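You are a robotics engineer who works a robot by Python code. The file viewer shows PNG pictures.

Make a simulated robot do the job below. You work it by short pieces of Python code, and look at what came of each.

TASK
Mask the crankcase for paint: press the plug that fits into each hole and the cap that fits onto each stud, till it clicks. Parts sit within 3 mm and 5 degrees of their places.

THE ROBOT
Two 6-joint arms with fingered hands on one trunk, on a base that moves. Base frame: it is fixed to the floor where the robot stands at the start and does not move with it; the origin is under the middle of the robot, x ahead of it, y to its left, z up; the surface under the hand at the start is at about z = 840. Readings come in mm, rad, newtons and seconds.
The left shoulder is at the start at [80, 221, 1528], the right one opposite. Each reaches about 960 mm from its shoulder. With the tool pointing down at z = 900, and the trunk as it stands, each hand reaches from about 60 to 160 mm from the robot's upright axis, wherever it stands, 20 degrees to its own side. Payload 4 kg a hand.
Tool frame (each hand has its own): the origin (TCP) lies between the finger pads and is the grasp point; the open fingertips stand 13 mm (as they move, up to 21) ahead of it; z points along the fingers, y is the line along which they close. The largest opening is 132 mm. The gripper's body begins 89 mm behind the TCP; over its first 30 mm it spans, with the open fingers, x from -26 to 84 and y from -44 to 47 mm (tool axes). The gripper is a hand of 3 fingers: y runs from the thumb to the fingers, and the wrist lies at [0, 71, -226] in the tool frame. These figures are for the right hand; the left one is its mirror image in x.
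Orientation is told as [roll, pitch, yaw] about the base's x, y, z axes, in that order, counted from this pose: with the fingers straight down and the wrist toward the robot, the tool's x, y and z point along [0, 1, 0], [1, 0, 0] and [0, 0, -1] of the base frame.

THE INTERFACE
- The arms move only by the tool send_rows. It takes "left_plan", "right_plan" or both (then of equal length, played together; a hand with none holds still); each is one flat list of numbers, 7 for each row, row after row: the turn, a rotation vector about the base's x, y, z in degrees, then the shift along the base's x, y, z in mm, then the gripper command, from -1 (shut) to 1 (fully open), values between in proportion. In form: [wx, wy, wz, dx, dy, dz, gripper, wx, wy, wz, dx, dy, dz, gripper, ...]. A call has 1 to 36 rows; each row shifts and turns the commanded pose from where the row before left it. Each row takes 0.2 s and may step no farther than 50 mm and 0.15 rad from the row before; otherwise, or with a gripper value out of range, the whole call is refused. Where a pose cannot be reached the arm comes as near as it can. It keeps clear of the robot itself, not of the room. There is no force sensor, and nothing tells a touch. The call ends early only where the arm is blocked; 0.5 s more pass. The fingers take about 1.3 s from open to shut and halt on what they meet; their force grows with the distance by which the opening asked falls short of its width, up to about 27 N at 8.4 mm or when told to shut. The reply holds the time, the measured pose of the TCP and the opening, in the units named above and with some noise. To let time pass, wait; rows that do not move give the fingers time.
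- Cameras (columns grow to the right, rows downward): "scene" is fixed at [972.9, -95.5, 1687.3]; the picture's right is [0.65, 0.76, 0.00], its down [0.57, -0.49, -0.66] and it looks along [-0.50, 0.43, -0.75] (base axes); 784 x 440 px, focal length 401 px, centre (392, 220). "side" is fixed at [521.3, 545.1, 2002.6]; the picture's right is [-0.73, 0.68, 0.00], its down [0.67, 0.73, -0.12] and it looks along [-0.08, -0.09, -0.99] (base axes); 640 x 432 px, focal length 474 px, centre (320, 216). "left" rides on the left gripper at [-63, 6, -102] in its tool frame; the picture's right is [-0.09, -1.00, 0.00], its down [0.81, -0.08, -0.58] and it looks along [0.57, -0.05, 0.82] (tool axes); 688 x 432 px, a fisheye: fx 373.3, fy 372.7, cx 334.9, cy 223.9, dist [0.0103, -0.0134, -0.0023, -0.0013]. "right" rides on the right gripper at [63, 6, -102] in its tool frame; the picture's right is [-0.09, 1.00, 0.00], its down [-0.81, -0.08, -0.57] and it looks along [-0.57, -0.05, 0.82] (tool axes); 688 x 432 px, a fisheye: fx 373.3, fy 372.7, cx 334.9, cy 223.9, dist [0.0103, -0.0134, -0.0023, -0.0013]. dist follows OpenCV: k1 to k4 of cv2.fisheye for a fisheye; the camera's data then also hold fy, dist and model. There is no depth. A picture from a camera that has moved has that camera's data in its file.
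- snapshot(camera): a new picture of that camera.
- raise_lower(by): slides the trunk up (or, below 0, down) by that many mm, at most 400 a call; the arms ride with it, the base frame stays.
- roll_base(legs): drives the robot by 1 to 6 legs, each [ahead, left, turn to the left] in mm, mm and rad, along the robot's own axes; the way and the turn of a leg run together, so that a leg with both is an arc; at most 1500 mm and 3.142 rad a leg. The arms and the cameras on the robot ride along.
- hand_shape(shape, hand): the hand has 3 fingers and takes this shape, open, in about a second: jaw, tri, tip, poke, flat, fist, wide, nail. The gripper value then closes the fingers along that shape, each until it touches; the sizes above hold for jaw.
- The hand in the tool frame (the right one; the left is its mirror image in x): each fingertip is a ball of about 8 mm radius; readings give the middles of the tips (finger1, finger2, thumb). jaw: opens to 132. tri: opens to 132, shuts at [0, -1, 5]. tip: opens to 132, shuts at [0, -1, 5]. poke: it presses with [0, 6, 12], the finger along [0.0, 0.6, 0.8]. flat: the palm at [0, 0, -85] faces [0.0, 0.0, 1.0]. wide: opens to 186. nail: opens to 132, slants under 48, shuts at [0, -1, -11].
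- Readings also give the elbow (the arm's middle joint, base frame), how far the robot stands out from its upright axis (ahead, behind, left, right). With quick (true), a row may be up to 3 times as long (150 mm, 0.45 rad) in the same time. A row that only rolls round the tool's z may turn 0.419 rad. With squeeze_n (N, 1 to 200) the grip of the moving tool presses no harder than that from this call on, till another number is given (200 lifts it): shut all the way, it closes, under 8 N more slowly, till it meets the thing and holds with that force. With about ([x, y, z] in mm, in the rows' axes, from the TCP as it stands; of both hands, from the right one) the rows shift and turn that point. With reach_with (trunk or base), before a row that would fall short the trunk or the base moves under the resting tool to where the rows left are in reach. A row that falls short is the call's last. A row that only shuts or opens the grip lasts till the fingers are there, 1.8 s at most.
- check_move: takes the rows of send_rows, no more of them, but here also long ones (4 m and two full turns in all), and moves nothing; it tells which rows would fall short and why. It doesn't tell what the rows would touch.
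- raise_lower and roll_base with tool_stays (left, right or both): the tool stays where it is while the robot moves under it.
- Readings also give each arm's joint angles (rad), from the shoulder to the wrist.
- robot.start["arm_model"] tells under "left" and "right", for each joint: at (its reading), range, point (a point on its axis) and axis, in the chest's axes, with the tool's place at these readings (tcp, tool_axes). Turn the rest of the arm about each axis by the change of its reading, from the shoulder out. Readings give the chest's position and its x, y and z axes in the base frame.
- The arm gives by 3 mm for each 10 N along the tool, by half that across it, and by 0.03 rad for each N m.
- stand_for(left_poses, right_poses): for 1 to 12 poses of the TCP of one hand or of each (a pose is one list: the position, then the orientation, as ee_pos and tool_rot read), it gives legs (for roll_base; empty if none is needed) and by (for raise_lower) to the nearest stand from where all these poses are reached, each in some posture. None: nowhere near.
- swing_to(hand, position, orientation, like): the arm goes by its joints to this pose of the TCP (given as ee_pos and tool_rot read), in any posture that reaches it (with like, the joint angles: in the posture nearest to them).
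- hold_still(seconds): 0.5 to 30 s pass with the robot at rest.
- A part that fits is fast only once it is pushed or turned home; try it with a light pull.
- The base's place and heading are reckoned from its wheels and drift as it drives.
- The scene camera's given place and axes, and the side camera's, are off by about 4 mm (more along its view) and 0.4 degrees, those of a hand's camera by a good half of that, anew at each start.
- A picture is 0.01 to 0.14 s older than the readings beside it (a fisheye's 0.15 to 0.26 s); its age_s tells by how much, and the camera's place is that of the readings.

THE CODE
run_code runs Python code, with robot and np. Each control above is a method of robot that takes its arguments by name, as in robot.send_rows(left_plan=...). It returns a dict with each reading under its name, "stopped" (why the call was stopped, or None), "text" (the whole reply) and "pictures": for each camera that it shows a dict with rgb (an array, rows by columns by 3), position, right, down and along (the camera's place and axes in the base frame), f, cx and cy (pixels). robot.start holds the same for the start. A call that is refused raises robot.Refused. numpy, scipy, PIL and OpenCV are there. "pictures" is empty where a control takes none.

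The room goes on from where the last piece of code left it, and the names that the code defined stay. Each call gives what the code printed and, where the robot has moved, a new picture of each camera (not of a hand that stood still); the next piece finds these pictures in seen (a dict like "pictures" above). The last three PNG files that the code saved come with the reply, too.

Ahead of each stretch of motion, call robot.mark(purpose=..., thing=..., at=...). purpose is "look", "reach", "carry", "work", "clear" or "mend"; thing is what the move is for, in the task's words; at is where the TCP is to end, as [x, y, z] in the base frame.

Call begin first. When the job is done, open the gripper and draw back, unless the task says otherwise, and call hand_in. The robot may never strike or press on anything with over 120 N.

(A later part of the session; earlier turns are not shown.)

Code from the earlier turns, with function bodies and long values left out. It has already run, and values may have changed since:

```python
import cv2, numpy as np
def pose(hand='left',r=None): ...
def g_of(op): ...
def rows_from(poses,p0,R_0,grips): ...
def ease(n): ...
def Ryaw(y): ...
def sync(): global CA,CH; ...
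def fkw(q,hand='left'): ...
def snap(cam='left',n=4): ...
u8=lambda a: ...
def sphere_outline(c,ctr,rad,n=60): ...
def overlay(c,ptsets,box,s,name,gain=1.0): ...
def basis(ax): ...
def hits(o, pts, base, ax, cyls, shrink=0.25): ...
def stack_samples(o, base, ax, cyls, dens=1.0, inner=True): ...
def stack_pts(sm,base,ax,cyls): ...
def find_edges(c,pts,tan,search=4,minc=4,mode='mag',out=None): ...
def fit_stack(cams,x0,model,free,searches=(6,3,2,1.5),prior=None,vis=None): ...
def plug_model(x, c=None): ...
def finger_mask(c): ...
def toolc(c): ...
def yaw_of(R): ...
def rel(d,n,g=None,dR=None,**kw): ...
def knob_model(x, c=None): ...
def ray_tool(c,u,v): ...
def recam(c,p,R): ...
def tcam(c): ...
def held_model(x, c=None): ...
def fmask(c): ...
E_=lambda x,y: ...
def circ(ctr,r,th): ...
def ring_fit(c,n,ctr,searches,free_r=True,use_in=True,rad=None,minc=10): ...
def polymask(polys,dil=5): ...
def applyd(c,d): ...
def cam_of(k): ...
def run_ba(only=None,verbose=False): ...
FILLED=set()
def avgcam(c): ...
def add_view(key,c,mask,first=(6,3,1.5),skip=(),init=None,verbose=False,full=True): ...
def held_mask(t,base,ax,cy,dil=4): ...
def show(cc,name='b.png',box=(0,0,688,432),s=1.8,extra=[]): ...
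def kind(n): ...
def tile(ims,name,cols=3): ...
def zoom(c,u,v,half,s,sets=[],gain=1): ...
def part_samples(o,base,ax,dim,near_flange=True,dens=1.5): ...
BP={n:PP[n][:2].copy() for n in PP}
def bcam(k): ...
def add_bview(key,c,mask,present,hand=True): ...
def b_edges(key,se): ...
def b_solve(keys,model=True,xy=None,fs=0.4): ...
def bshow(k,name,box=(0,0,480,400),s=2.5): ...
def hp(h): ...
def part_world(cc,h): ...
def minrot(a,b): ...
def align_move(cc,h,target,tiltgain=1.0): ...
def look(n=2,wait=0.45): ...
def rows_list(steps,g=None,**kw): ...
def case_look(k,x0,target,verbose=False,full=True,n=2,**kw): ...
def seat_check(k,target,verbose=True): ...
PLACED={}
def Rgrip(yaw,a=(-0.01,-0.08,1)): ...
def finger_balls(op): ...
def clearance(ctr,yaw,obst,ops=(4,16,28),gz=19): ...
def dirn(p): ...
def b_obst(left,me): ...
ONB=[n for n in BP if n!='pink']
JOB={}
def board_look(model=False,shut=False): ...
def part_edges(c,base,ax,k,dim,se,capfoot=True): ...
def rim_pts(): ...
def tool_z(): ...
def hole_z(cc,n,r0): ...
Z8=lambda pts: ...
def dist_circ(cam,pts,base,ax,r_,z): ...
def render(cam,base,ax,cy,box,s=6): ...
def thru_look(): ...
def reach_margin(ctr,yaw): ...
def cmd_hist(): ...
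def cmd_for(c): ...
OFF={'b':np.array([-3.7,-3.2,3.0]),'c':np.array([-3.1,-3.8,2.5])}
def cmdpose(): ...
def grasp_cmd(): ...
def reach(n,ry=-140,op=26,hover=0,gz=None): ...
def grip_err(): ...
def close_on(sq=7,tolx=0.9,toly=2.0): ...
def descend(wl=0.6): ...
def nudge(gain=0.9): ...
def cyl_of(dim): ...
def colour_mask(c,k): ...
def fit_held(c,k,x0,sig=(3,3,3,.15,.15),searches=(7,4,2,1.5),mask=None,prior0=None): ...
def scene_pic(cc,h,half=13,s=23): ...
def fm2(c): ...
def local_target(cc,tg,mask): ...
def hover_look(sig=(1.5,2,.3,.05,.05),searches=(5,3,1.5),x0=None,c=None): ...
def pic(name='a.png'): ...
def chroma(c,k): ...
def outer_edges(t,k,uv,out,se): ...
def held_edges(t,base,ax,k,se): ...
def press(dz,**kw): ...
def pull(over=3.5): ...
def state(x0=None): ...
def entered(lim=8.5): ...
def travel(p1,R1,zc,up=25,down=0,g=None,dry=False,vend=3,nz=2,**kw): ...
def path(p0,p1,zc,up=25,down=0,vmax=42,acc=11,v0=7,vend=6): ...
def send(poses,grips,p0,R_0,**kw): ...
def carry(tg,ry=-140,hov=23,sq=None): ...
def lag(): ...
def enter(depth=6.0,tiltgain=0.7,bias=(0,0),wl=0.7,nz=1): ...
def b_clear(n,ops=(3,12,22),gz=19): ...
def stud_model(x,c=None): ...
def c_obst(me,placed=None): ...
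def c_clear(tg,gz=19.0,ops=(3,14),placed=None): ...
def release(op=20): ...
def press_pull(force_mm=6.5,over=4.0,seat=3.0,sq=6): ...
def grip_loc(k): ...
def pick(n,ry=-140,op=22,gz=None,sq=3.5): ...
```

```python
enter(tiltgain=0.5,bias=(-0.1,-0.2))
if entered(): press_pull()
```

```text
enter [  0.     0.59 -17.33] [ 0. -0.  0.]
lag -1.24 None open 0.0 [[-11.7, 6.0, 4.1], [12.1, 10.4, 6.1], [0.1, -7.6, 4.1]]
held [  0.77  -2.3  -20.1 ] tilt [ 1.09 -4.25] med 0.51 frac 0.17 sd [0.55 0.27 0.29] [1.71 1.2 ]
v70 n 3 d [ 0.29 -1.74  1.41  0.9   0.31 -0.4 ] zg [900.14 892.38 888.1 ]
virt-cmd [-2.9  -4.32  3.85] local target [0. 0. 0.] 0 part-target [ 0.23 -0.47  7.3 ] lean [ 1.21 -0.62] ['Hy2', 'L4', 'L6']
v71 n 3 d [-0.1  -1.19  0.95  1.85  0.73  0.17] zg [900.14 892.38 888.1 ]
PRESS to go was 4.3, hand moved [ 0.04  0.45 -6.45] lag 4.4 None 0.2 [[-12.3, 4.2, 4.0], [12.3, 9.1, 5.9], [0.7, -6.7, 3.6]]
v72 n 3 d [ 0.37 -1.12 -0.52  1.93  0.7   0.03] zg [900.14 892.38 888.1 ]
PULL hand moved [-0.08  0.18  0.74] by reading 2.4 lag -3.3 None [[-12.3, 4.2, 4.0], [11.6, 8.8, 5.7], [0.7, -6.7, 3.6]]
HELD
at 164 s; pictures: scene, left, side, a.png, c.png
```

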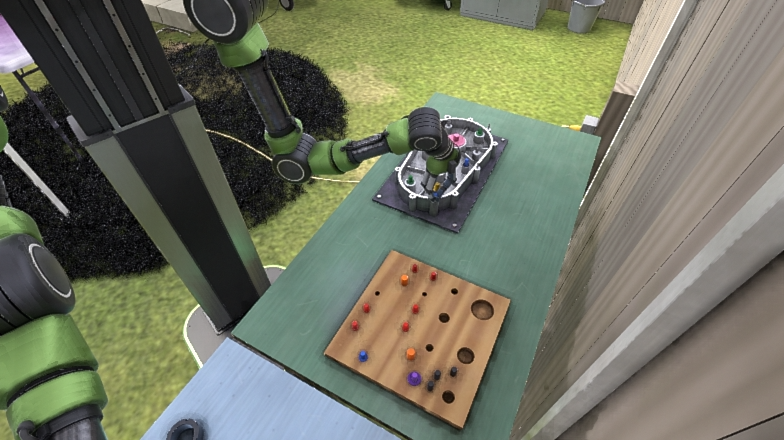

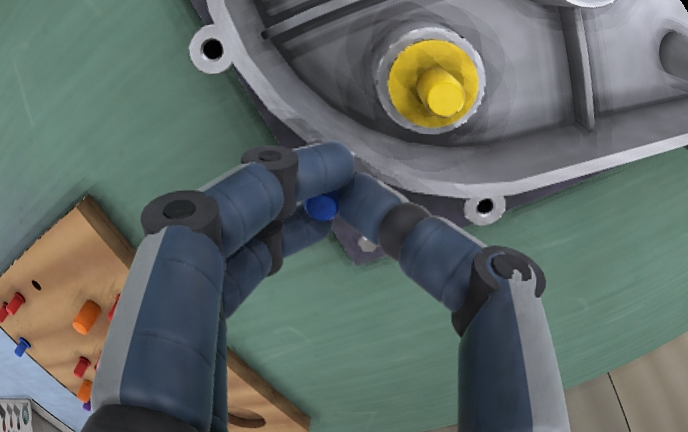

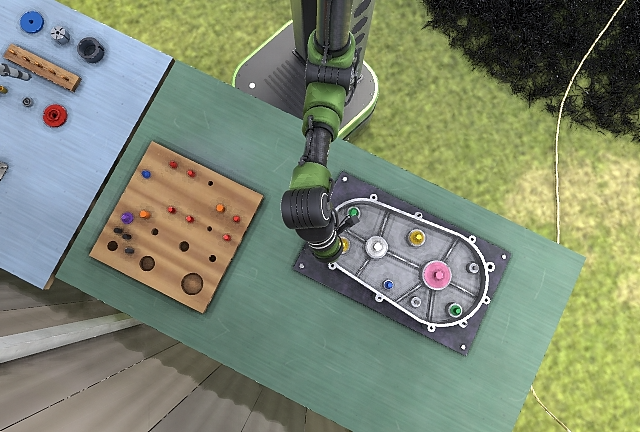

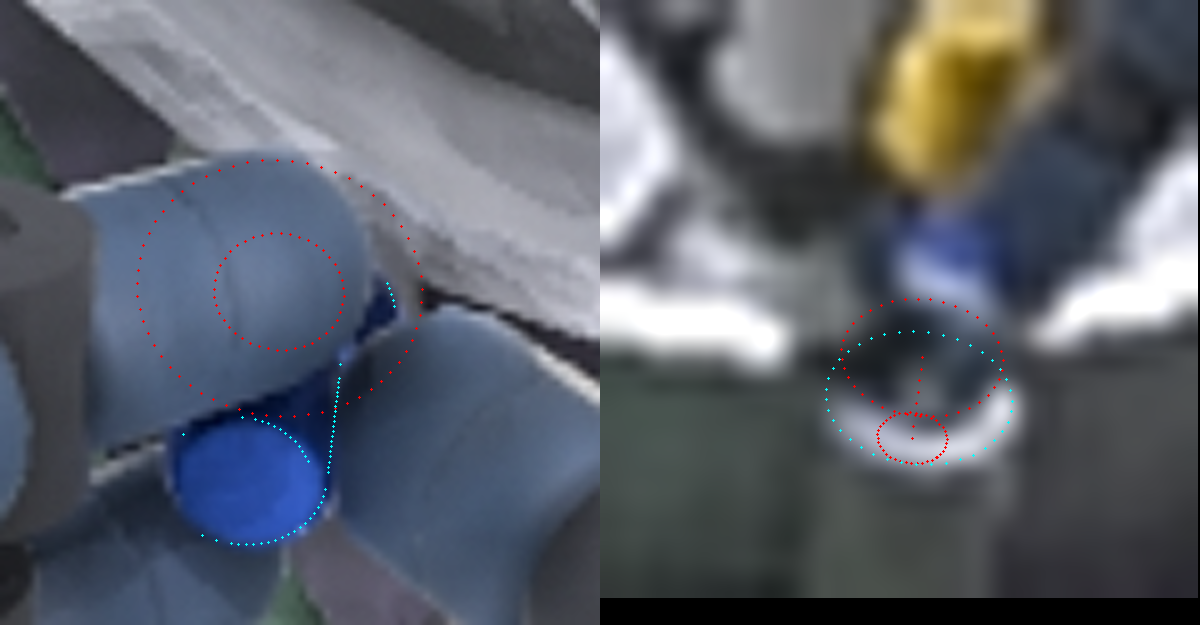

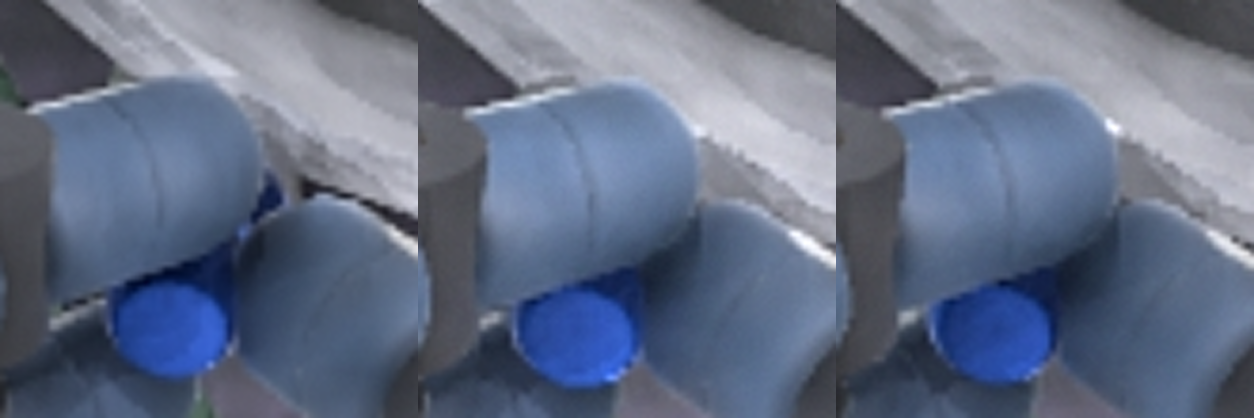

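```python
release(20)
import inspect
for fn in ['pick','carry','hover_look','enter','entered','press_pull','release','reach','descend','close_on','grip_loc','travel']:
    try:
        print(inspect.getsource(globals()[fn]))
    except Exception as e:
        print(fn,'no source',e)
print(ONB, JOB, PLACED, FILLED)
```

```text
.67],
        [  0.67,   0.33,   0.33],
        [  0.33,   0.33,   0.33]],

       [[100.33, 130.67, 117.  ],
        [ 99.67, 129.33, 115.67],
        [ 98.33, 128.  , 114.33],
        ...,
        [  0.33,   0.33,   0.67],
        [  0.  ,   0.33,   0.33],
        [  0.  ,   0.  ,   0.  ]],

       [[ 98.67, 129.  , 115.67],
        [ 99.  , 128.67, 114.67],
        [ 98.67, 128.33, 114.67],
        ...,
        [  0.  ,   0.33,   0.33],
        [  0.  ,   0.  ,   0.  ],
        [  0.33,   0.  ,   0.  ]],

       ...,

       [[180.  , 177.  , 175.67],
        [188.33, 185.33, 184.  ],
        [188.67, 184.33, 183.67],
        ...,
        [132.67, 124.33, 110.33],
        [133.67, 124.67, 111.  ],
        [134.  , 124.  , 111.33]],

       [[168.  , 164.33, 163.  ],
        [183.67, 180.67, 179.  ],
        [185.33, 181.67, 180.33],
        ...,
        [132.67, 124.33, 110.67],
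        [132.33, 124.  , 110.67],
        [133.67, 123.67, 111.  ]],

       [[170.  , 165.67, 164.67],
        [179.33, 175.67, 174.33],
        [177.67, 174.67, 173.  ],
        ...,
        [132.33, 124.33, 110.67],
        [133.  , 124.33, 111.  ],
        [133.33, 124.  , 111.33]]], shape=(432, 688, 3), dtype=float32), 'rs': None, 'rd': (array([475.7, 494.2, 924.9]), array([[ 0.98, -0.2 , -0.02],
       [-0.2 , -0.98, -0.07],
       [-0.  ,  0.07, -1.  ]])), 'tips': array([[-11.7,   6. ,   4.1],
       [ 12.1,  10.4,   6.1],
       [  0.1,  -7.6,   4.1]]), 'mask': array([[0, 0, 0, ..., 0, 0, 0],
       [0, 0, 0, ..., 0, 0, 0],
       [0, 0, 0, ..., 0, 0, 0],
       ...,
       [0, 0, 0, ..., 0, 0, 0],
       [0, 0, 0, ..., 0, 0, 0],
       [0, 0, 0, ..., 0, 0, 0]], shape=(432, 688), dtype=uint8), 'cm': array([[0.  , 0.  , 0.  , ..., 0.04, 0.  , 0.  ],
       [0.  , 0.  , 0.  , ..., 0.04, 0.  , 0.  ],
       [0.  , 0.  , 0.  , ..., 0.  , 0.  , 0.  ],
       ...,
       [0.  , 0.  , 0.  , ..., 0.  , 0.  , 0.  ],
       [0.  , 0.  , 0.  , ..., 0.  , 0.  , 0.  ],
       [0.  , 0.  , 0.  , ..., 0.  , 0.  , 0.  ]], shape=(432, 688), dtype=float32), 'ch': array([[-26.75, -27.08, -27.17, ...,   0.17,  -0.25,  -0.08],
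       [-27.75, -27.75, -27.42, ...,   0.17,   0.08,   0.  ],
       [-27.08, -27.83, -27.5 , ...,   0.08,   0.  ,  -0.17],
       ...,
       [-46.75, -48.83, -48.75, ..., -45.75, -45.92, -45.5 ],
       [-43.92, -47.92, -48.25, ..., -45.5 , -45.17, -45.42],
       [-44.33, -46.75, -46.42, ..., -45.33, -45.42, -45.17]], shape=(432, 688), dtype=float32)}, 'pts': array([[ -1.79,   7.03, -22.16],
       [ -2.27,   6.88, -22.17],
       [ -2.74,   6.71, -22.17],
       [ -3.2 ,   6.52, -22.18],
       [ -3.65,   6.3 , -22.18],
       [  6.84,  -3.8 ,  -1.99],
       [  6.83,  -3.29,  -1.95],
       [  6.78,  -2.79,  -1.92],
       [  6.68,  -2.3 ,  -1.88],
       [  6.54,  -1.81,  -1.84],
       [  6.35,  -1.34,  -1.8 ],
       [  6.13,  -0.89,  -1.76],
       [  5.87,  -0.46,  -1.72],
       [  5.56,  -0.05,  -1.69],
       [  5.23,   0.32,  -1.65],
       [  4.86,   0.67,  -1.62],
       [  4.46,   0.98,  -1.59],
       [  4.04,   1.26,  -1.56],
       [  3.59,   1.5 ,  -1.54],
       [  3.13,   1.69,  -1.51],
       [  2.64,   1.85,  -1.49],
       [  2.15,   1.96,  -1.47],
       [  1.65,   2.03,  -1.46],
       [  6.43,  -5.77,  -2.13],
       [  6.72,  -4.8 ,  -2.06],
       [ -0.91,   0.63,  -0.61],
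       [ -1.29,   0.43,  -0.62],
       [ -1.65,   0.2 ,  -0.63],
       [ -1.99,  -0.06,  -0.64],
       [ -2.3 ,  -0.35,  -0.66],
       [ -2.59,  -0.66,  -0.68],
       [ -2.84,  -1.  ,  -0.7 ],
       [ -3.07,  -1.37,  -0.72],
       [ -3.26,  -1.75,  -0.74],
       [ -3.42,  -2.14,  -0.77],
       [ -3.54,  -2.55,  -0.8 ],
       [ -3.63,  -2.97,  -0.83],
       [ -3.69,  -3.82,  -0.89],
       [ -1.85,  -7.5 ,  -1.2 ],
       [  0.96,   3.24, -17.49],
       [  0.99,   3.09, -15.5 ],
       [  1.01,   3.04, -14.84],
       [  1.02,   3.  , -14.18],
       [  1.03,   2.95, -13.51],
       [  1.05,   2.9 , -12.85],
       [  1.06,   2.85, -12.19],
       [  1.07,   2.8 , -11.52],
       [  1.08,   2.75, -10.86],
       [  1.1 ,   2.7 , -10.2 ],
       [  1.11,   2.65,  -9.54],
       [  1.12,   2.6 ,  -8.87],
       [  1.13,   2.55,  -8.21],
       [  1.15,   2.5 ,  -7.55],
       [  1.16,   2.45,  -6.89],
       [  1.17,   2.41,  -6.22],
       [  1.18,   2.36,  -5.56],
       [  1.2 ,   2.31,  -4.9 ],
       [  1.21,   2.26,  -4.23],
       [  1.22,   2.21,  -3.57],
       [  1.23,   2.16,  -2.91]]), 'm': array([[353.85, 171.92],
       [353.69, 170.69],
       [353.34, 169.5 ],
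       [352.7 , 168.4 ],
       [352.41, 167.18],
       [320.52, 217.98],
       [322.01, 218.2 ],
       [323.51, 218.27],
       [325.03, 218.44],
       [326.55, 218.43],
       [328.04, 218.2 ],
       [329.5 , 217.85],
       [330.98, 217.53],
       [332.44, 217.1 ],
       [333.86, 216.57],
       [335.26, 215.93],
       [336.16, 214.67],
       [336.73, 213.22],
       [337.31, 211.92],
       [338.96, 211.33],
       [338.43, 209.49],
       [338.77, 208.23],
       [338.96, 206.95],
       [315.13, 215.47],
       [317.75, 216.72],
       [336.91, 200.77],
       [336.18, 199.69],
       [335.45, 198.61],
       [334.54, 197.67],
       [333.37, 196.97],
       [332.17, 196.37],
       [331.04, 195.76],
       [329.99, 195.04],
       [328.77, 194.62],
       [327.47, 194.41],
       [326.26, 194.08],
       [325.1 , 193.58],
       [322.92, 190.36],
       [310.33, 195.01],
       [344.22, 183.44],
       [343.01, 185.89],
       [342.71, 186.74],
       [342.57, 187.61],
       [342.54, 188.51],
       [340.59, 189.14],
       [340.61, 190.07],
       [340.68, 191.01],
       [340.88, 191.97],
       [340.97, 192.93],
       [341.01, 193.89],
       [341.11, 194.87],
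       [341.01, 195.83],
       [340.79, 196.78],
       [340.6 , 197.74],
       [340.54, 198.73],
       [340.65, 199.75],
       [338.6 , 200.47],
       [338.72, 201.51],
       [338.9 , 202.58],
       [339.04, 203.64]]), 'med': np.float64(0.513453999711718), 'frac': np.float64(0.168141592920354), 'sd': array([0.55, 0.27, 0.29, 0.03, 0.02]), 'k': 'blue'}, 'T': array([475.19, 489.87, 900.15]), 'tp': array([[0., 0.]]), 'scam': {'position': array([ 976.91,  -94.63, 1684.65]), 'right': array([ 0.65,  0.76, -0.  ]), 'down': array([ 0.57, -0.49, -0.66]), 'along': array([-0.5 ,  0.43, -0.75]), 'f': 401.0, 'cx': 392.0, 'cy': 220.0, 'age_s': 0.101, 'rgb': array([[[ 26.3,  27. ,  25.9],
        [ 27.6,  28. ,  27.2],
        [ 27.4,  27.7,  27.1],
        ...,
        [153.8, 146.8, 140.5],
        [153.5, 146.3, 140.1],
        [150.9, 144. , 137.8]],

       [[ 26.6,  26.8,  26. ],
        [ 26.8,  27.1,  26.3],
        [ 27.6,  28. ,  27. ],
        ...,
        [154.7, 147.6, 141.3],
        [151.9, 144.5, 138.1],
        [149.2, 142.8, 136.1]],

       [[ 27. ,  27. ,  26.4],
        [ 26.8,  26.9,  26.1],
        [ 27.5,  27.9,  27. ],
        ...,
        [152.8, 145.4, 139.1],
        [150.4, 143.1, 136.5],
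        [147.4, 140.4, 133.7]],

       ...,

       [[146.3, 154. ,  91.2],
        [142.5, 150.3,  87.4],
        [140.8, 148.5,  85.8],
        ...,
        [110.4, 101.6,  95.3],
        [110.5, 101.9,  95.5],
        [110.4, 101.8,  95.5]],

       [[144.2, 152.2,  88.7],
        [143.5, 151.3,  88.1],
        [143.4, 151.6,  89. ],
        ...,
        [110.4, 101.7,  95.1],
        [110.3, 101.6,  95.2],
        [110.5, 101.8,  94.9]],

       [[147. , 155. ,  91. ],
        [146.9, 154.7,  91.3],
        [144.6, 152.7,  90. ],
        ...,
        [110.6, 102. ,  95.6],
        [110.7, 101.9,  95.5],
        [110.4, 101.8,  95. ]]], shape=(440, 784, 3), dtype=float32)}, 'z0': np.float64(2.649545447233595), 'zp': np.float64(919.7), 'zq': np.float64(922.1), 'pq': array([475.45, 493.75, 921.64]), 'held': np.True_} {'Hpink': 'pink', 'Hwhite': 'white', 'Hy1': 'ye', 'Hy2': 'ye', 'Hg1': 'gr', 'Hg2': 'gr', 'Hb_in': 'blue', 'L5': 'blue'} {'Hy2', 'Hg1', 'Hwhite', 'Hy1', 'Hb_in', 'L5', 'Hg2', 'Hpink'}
at 165 s; pictures: scene, left, side, b.png
```

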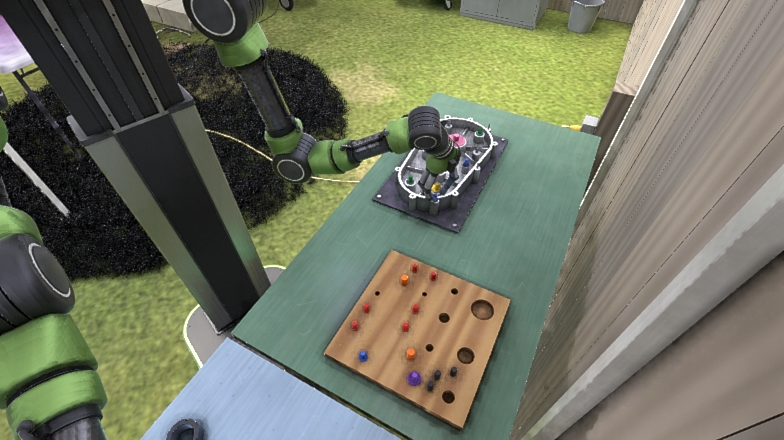

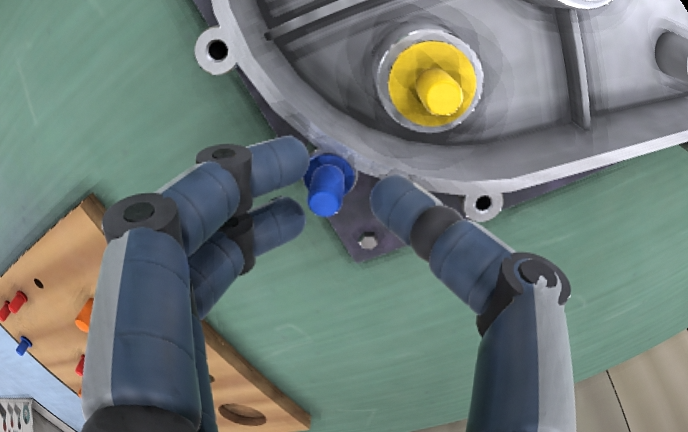

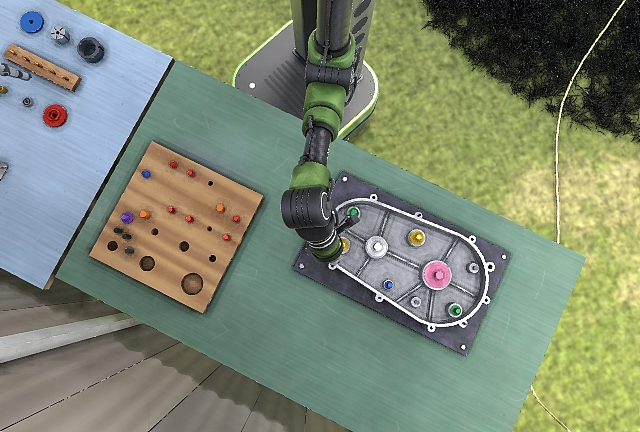

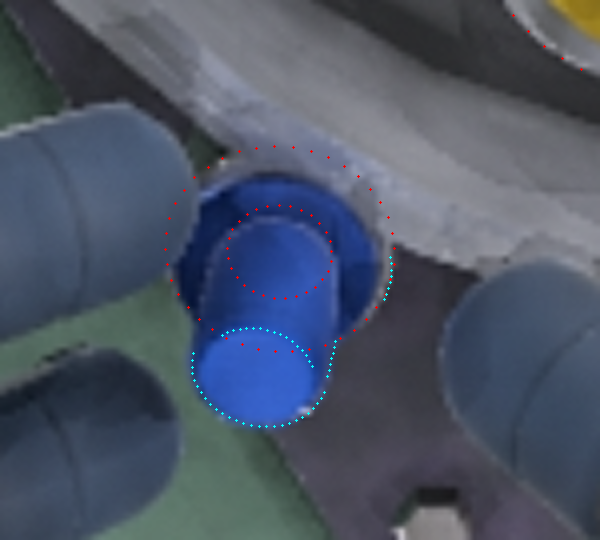

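```python
import inspect
if pick('blue3',-140):
    carry('L1',-140)
    cc,h=hover_look(sig=(1.5,2,.3,.03,.03)); pic('d.png')
```

```text
rows 22 reading-cmd [-3.7  -3.48  1.07] None
b74 d [-1.01 -0.58  1.24  2.21  0.72 -0.48] med 0.24 ['red6', 'blue3', 'or2', 'blk2', 'blk3', 'pur'] part in hand frame [  1.16   0.44 -19.94]
virt-cmd [-4.95 -3.    2.75]
grip error [ 0.26  1.4  -0.44]
t 172.1 stopped None L [679.1, 81.4, 877.5] [-0.006, -0.086, -2.663] open 0.4 tips [[-11.9, 8.1, 5.2], [12.1, 9.8, 5.8], [0.6, -8.8, 3.5]]
held [  1.13  -0.86 -19.97] tilt [ 0.25 -4.05] med 0.33 frac 0.31 sd [0.38 0.25 0.2 ] [1.08 0.85]
rows 31 reading-cmd [-2.92 -2.62  2.57] None
t 179.1 stopped None L [224.5, 801.1, 943.3] [-0.002, -0.077, -0.978] open 0.4 tips [[-11.9, 6.7, 5.1], [11.9, 8.5, 4.6], [0.6, -8.8, 3.5]]
held [  1.19  -1.77 -20.  ] tilt [ 0.49 -2.64] med 0.38 frac 0.23 sd [0.41 0.28 0.29] [1.09 0.96]
v75 n 6 d [ 0.65 -0.17  1.5   1.19  2.55 -0.12] zg [900.18 892.44 888.18]
virt-cmd [-2.27 -2.66  4.35] local target [ 0.07 -0.14  0.  ] 94 part-target [ 1.75  1.31 25.08] lean [-0.27  1.69] ['Hpink', 'Hy1', 'L1', 'L2', 'L8', 'Sd']
at 179 s; pictures: scene, left, side, a.png, d.png
```

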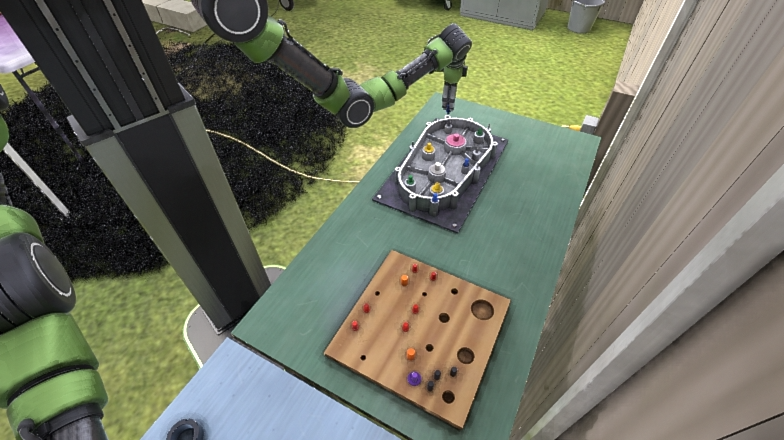

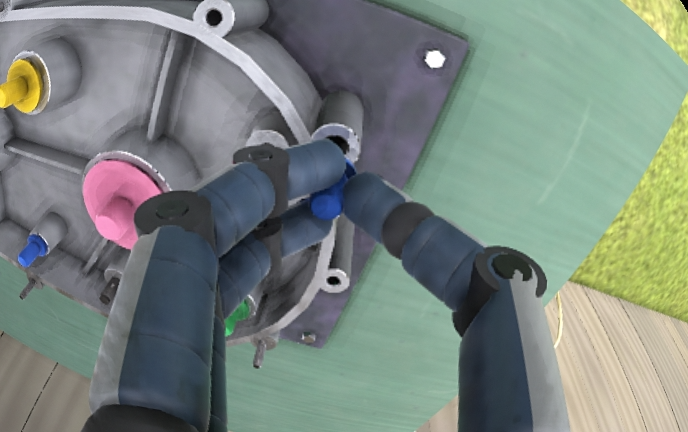

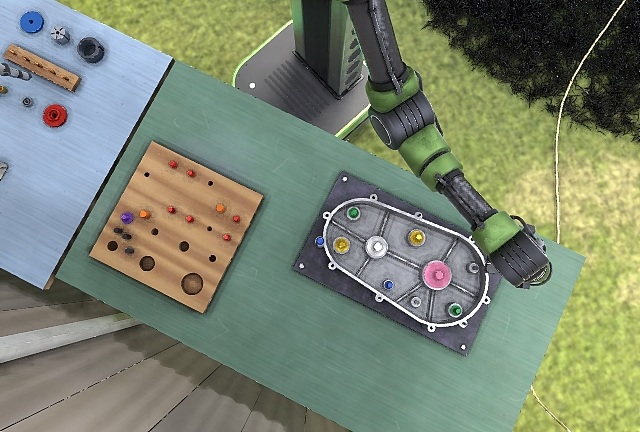

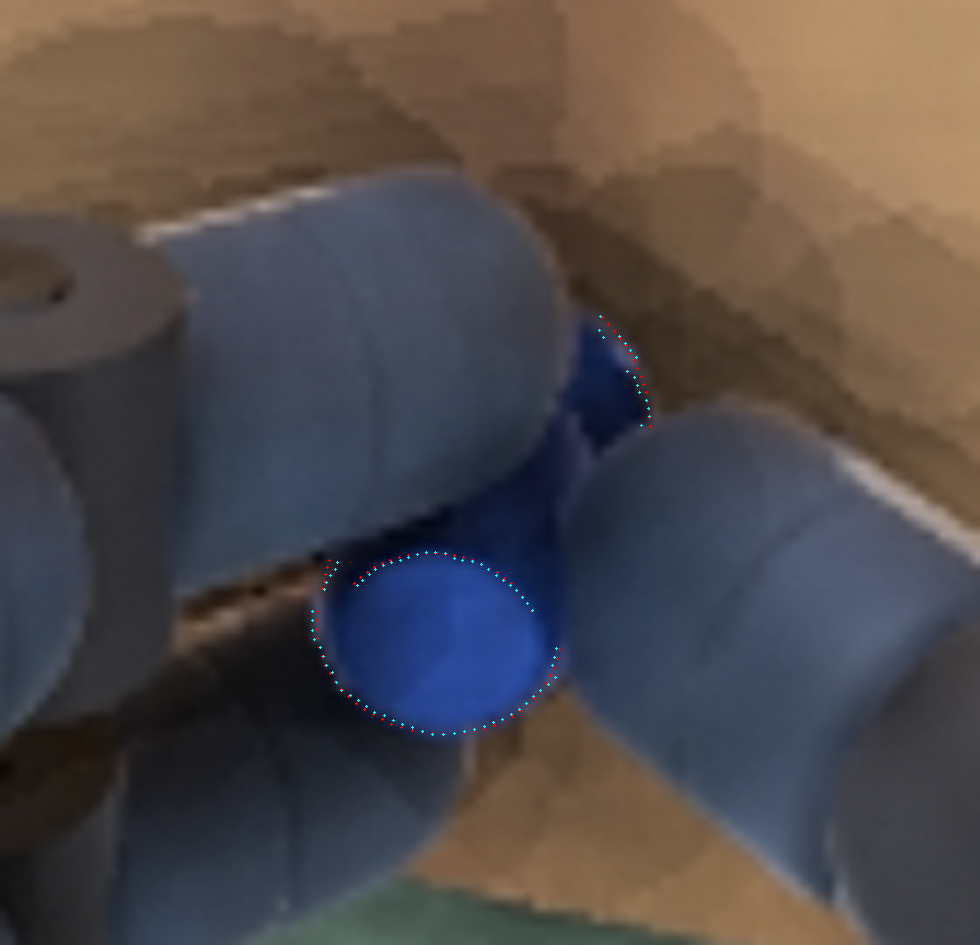

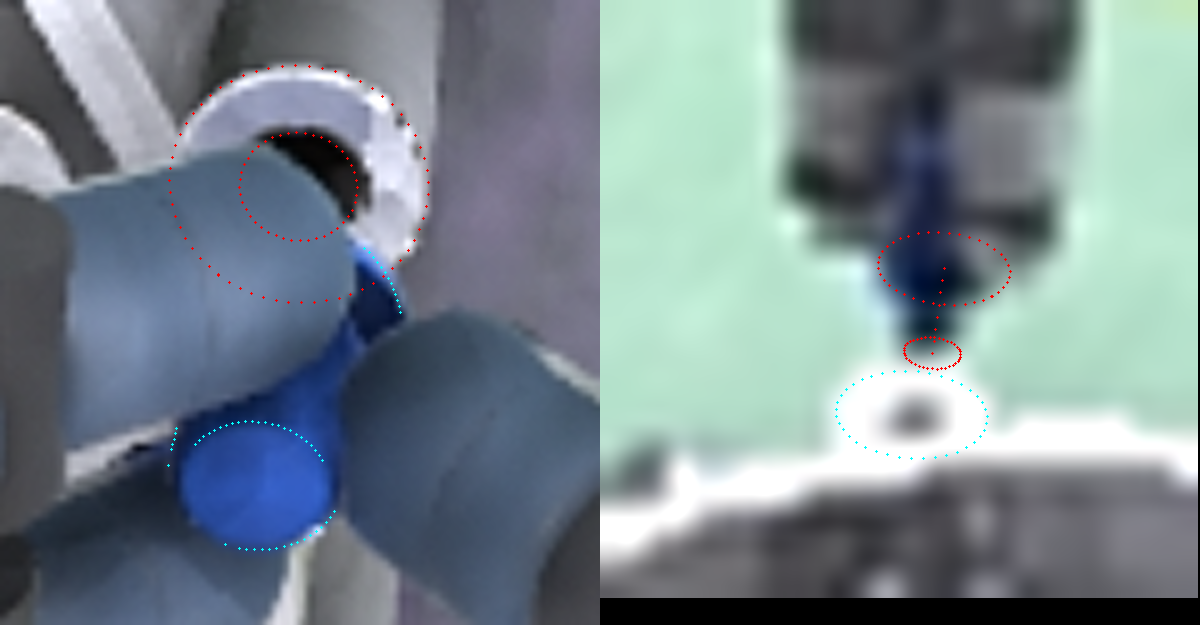

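```python
enter(tiltgain=0.5)
if entered(): press_pull()
```

```text
enter [ -1.35  -0.79 -19.08] [0. 0. 0.]
lag -1.11 None open 0.4 [[-11.9, 6.7, 5.1], [11.9, 8.5, 4.6], [0.6, -8.8, 3.5]]
held [  1.15  -2.25 -20.03] tilt [ 0.24 -0.92] med 0.35 frac 0.18 sd [0.53 0.32 0.29] [1.43 1.11]
v76 n 3 d [ 0.71 -2.05  1.7   0.89  1.95 -0.13] zg [899.98 892.27 888.  ]
virt-cmd [-2.88 -3.61  3.84] local target [-0.08  0.24  0.  ] 12 part-target [ 0.19 -1.34  5.69] lean [-1.53  3.01] ['Hy1', 'L2', 'L8']
v77 n 2 d [ 1.49 -1.38  0.14 -0.45  1.73 -0.81] zg [899.98 892.27 888.  ]
PRESS to go was 2.7, hand moved [ 0.71  0.75 -4.79] lag 4.4 None 0.4 [[-12.8, 6.4, 5.3], [11.5, 7.8, 4.4], [-0.2, -8.3, 3.3]]
v78 n 3 d [ 0.66 -1.07 -0.35 -0.24  1.59 -0.95] zg [899.98 892.27 888.  ]
PULL hand moved [ 0.29 -0.12  0.58] by reading 1.4 lag -3.4 None [[-12.8, 6.4, 5.3], [11.5, 7.8, 4.4], [-0.2, -8.3, 3.3]]
HELD
at 182 s; pictures: scene, left, side, a.png, c.png
```

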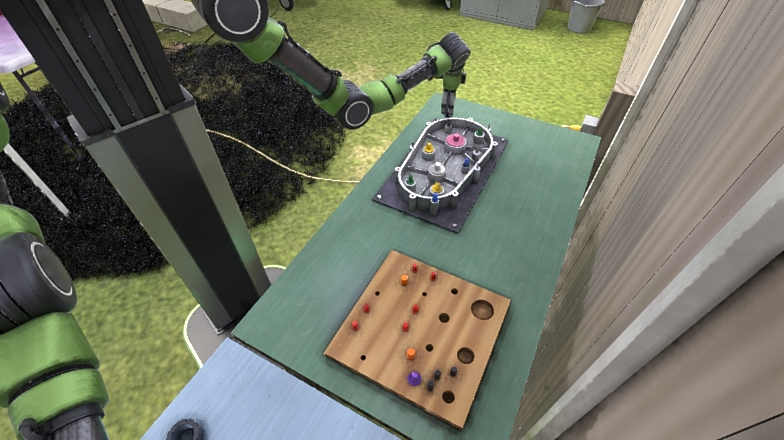

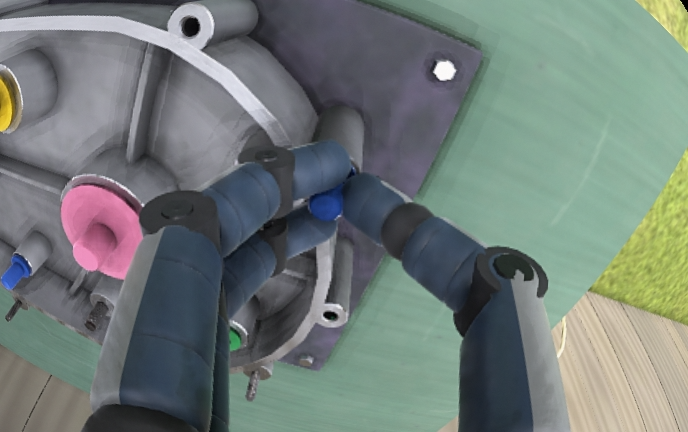

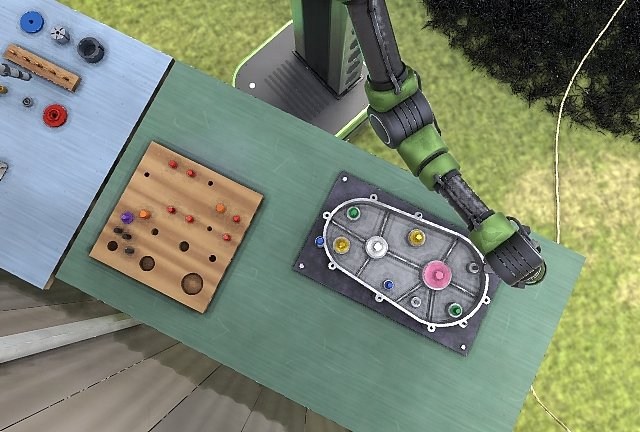

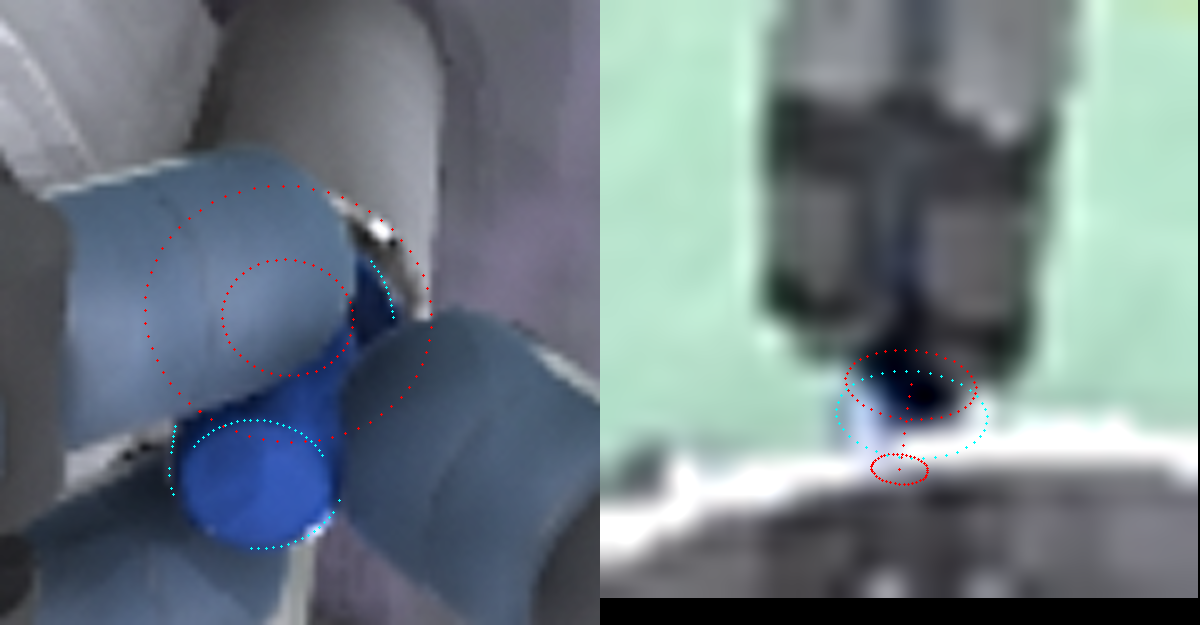

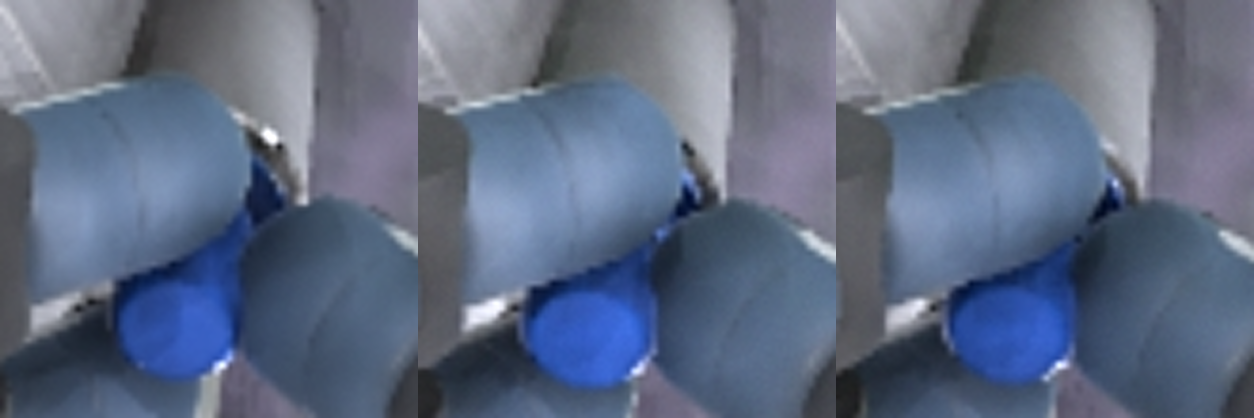

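```python
release(20)
print({n:np.round(BP[n],1).tolist() for n in ONB})
```

```text
v79 n 4 d [ 2.03 -0.99 -0.78 -0.39  2.26  0.48] zg [899.97 892.26 887.98]
seated blue L1 offset [-0.05  0.    3.5 ] lean [-1.77  1.2 ] med 0.31 84 168
sprang up by reading 3.5, by picture 2.9 open 20.0
{'red1': [585.9, 313.8], 'red2': [632.7, 332.3], 'red3': [669.2, 238.2], 'red4': [687.1, 191.6], 'red5': [593.8, 155.3], 'red6': [612.2, 108.9], 'or1': [596.7, 269.4], 'or2': [740.8, 157.5], 'blk1': [825.0, 198.4], 'blk2': [807.3, 168.8], 'blk3': [813.5, 143.3], 'pur': [780.8, 131.4]}
at 184 s; pictures: scene, left, side, b.png
```

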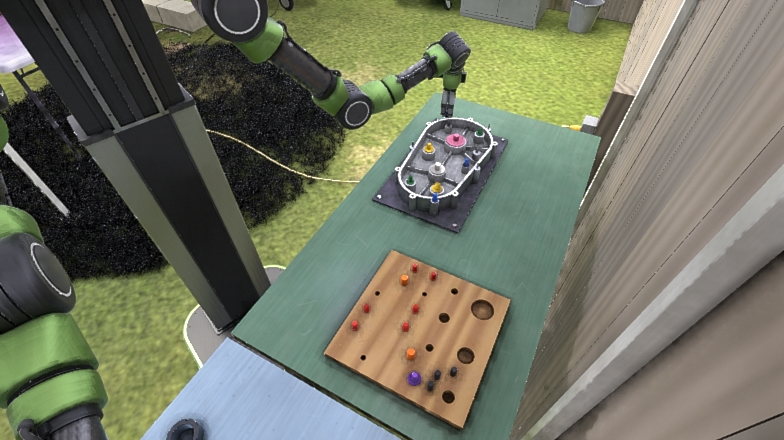

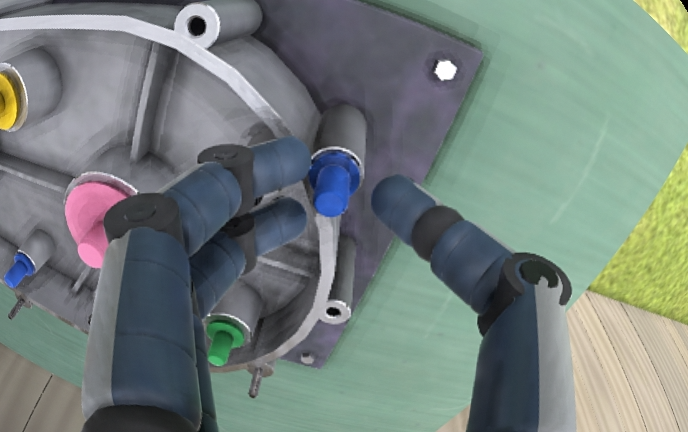

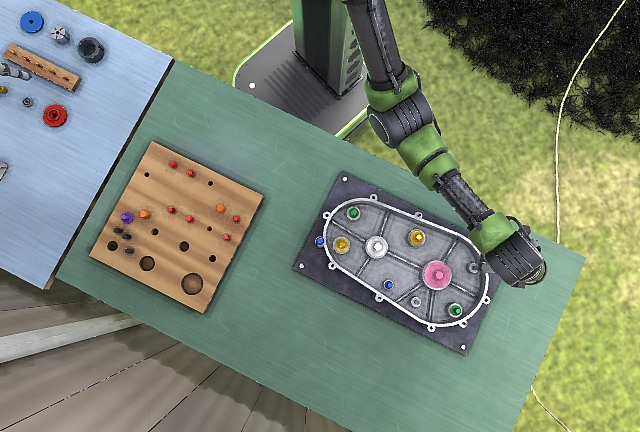

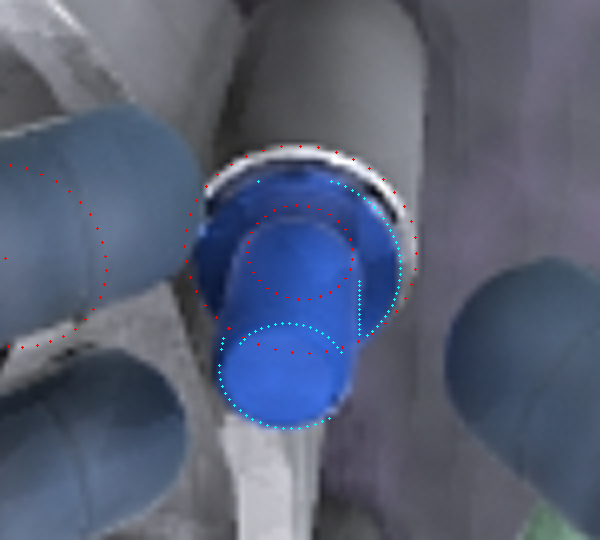

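```python
b_clear('red2'); c_clear('L2')
if pick('red2',-140):
    carry('L2',-140)
    cc,h=hover_look(sig=(1.5,2,.3,.03,.03)); pic('d.png')
```

```text
red2 [(-160, '10.1', 'red1'), (-150, '9.4', 'red1'), (-140, '10.4', 'red1'), (-130, '12.5', 'red1'), (-120, '15.8', 'red1')]
L2 19.0 [(-160, '5.5', 'rim'), (-150, '5.5', 'rim'), (-140, '5.5', 'rim'), (-130, '5.7', 'rim'), (-120, '5.8', 'rim'), (-110, '5.9', 'rim')]
rows 26 reading-cmd [-1.37 -1.44  1.27] None
b80 d [-1.22 -1.47  0.59  1.78  1.18 -1.02] med 0.27 ['red1', 'red2', 'red5', 'red6', 'or1'] part in hand frame [  0.27  -1.27 -19.08]
virt-cmd [-3.25 -3.41  1.74]
grip error [-0.63 -0.31  0.42]
t 191.2 stopped None L [635.4, 336.5, 877.7] [-0.008, -0.085, -2.159] open 0.8 tips [[-11.9, 8.5, 4.7], [11.4, 7.2, 6.6], [0.1, -8.7, 4.2]]
held [  0.61  -0.9  -19.1 ] tilt [-0.7 -3. ] med 0.29 frac 0.46 sd [0.37 0.19 0.2 ] [1.04 0.71]
rows 26 reading-cmd [-1.26 -2.51  2.51] None
t 197.4 stopped None L [286.8, 849.4, 942.3] [-0.012, -0.071, -1.061] open 0.1 tips [[-12.5, 7.9, 4.8], [11.4, 7.2, 6.6], [0.1, -8.7, 4.2]]
held [  0.54  -1.84 -19.11] tilt [ 0.18 -2.56] med 0.40 frac 0.39 sd [0.45 0.27 0.29] [1.25 0.96]
v81 n 4 d [ 0.35 -1.33  0.46  0.65  2.82 -1.01] zg [899.94 892.23 887.96]
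virt-cmd [-2.15 -2.84  2.46] local target [-0.11  0.04  0.  ] 52 part-target [ 1.82  0.61 23.35] lean [0.25 1.7 ] ['Hpink', 'L2', 'Sd', 'Se']
at 197 s; pictures: scene, left, side, a.png, d.png
```

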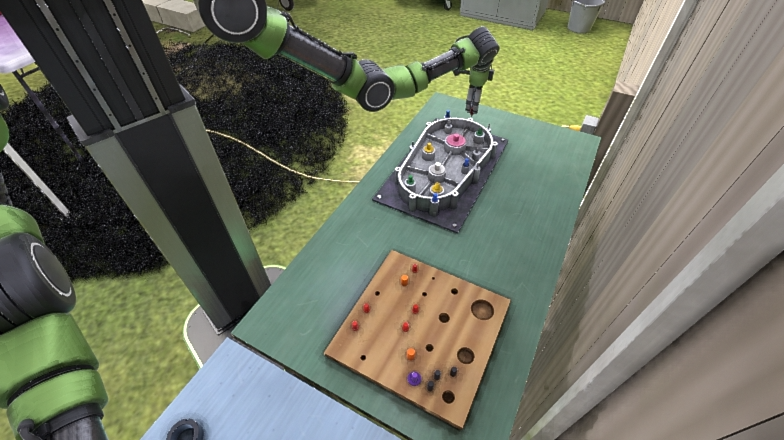

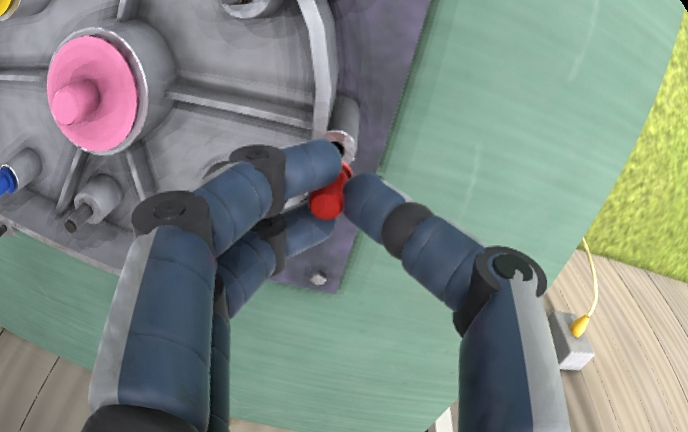

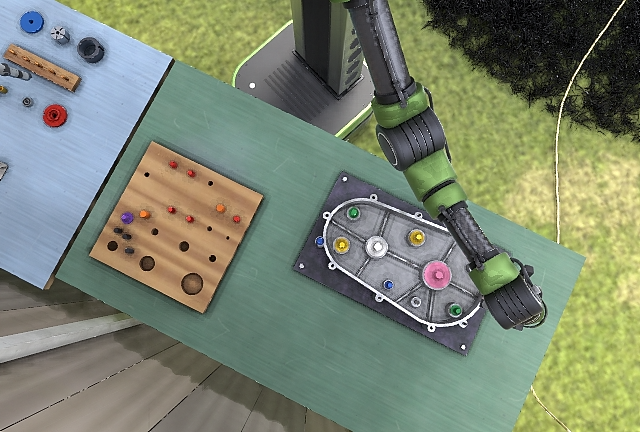

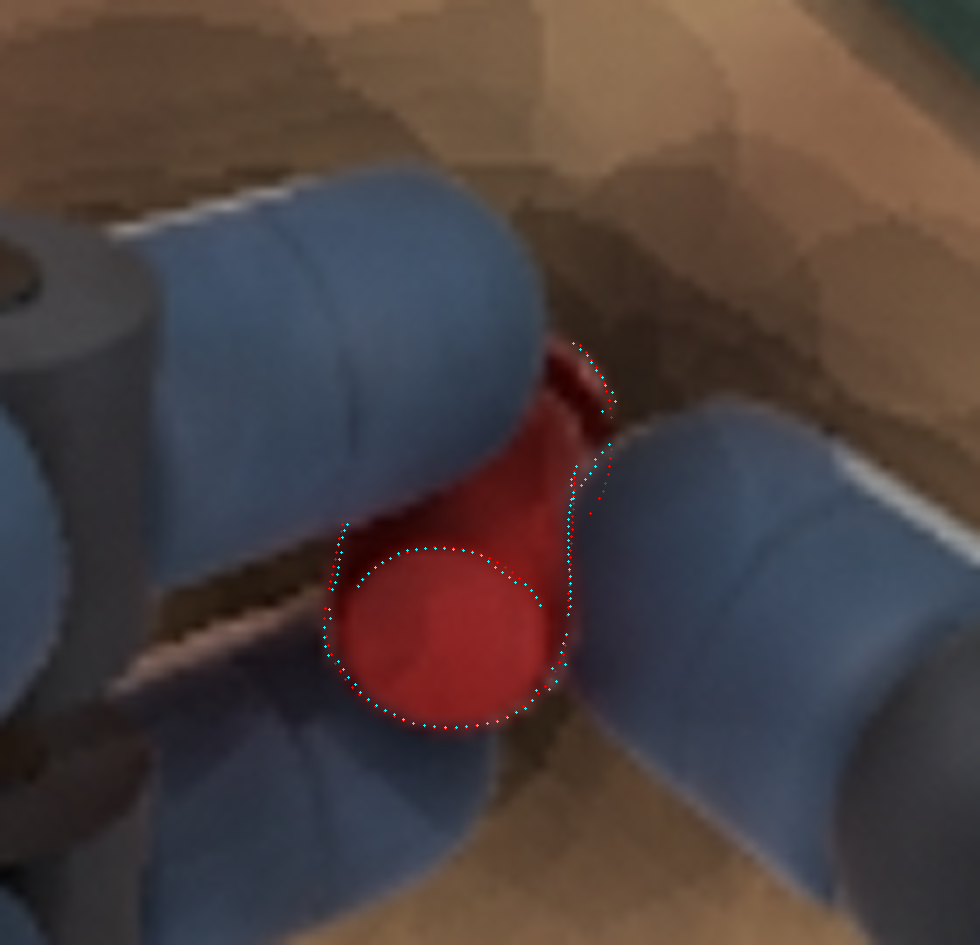

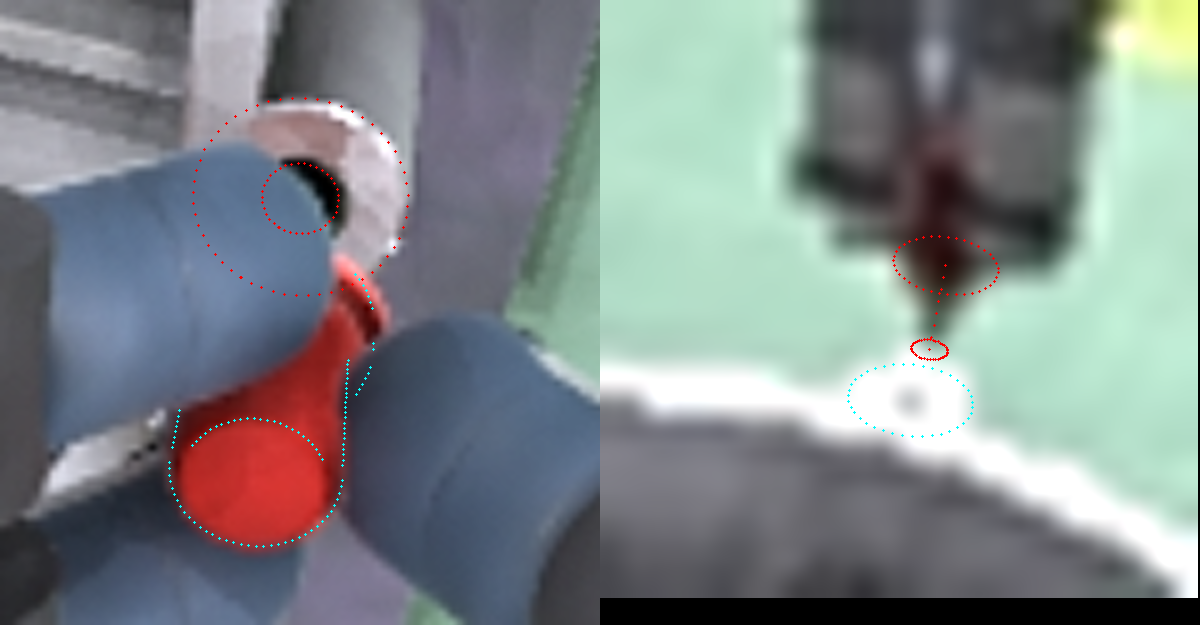

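```python
enter(tiltgain=0.5)
if entered(): press_pull()
```

```text
enter [ -1.38  -0.14 -17.35] [ 0. -0.  0.]
lag -1.03 None open 0.1 [[-12.5, 7.9, 4.8], [11.4, 7.2, 6.6], [0.1, -8.7, 4.2]]
held [  0.48  -2.01 -19.1 ] tilt [ 1.17 -1.37] med 0.36 frac 0.37 sd [0.46 0.21 0.29] [1.31 0.81]
v82 n 4 d [-0.04 -1.4   1.42 -0.38  1.53 -0.22] zg [899.87 892.16 887.89]
virt-cmd [-2.44 -2.94  4.32] local target [-0.33  0.22  0.  ] 15 part-target [ 0.27 -0.07  7.97] lean [0.37 3.43] ['Hpink', 'Sa', 'Sd', 'Se']
v83 n 4 d [ 0.46 -1.8   0.66  1.17  1.84 -2.17] zg [899.87 892.16 887.89]
PRESS to go was 5.0, hand moved [ 0.07 -0.05 -6.28] lag 5.2 None 0.1 [[-12.5, 7.9, 4.8], [11.4, 7.2, 6.6], [0.3, -7.0, 2.9]]
v84 n 3 d [ 0.82 -2.07  0.57 -0.72  1.82 -1.4 ] zg [899.87 892.16 887.89]
PULL hand moved [-0.64 -0.06  5.01] by reading 5.0 lag 1.0 None [[-11.8, 6.4, 5.6], [11.4, 7.2, 6.6], [0.3, -6.7, 3.8]]
CHECK
at 201 s; pictures: scene, left, side, a.png, c.png
```

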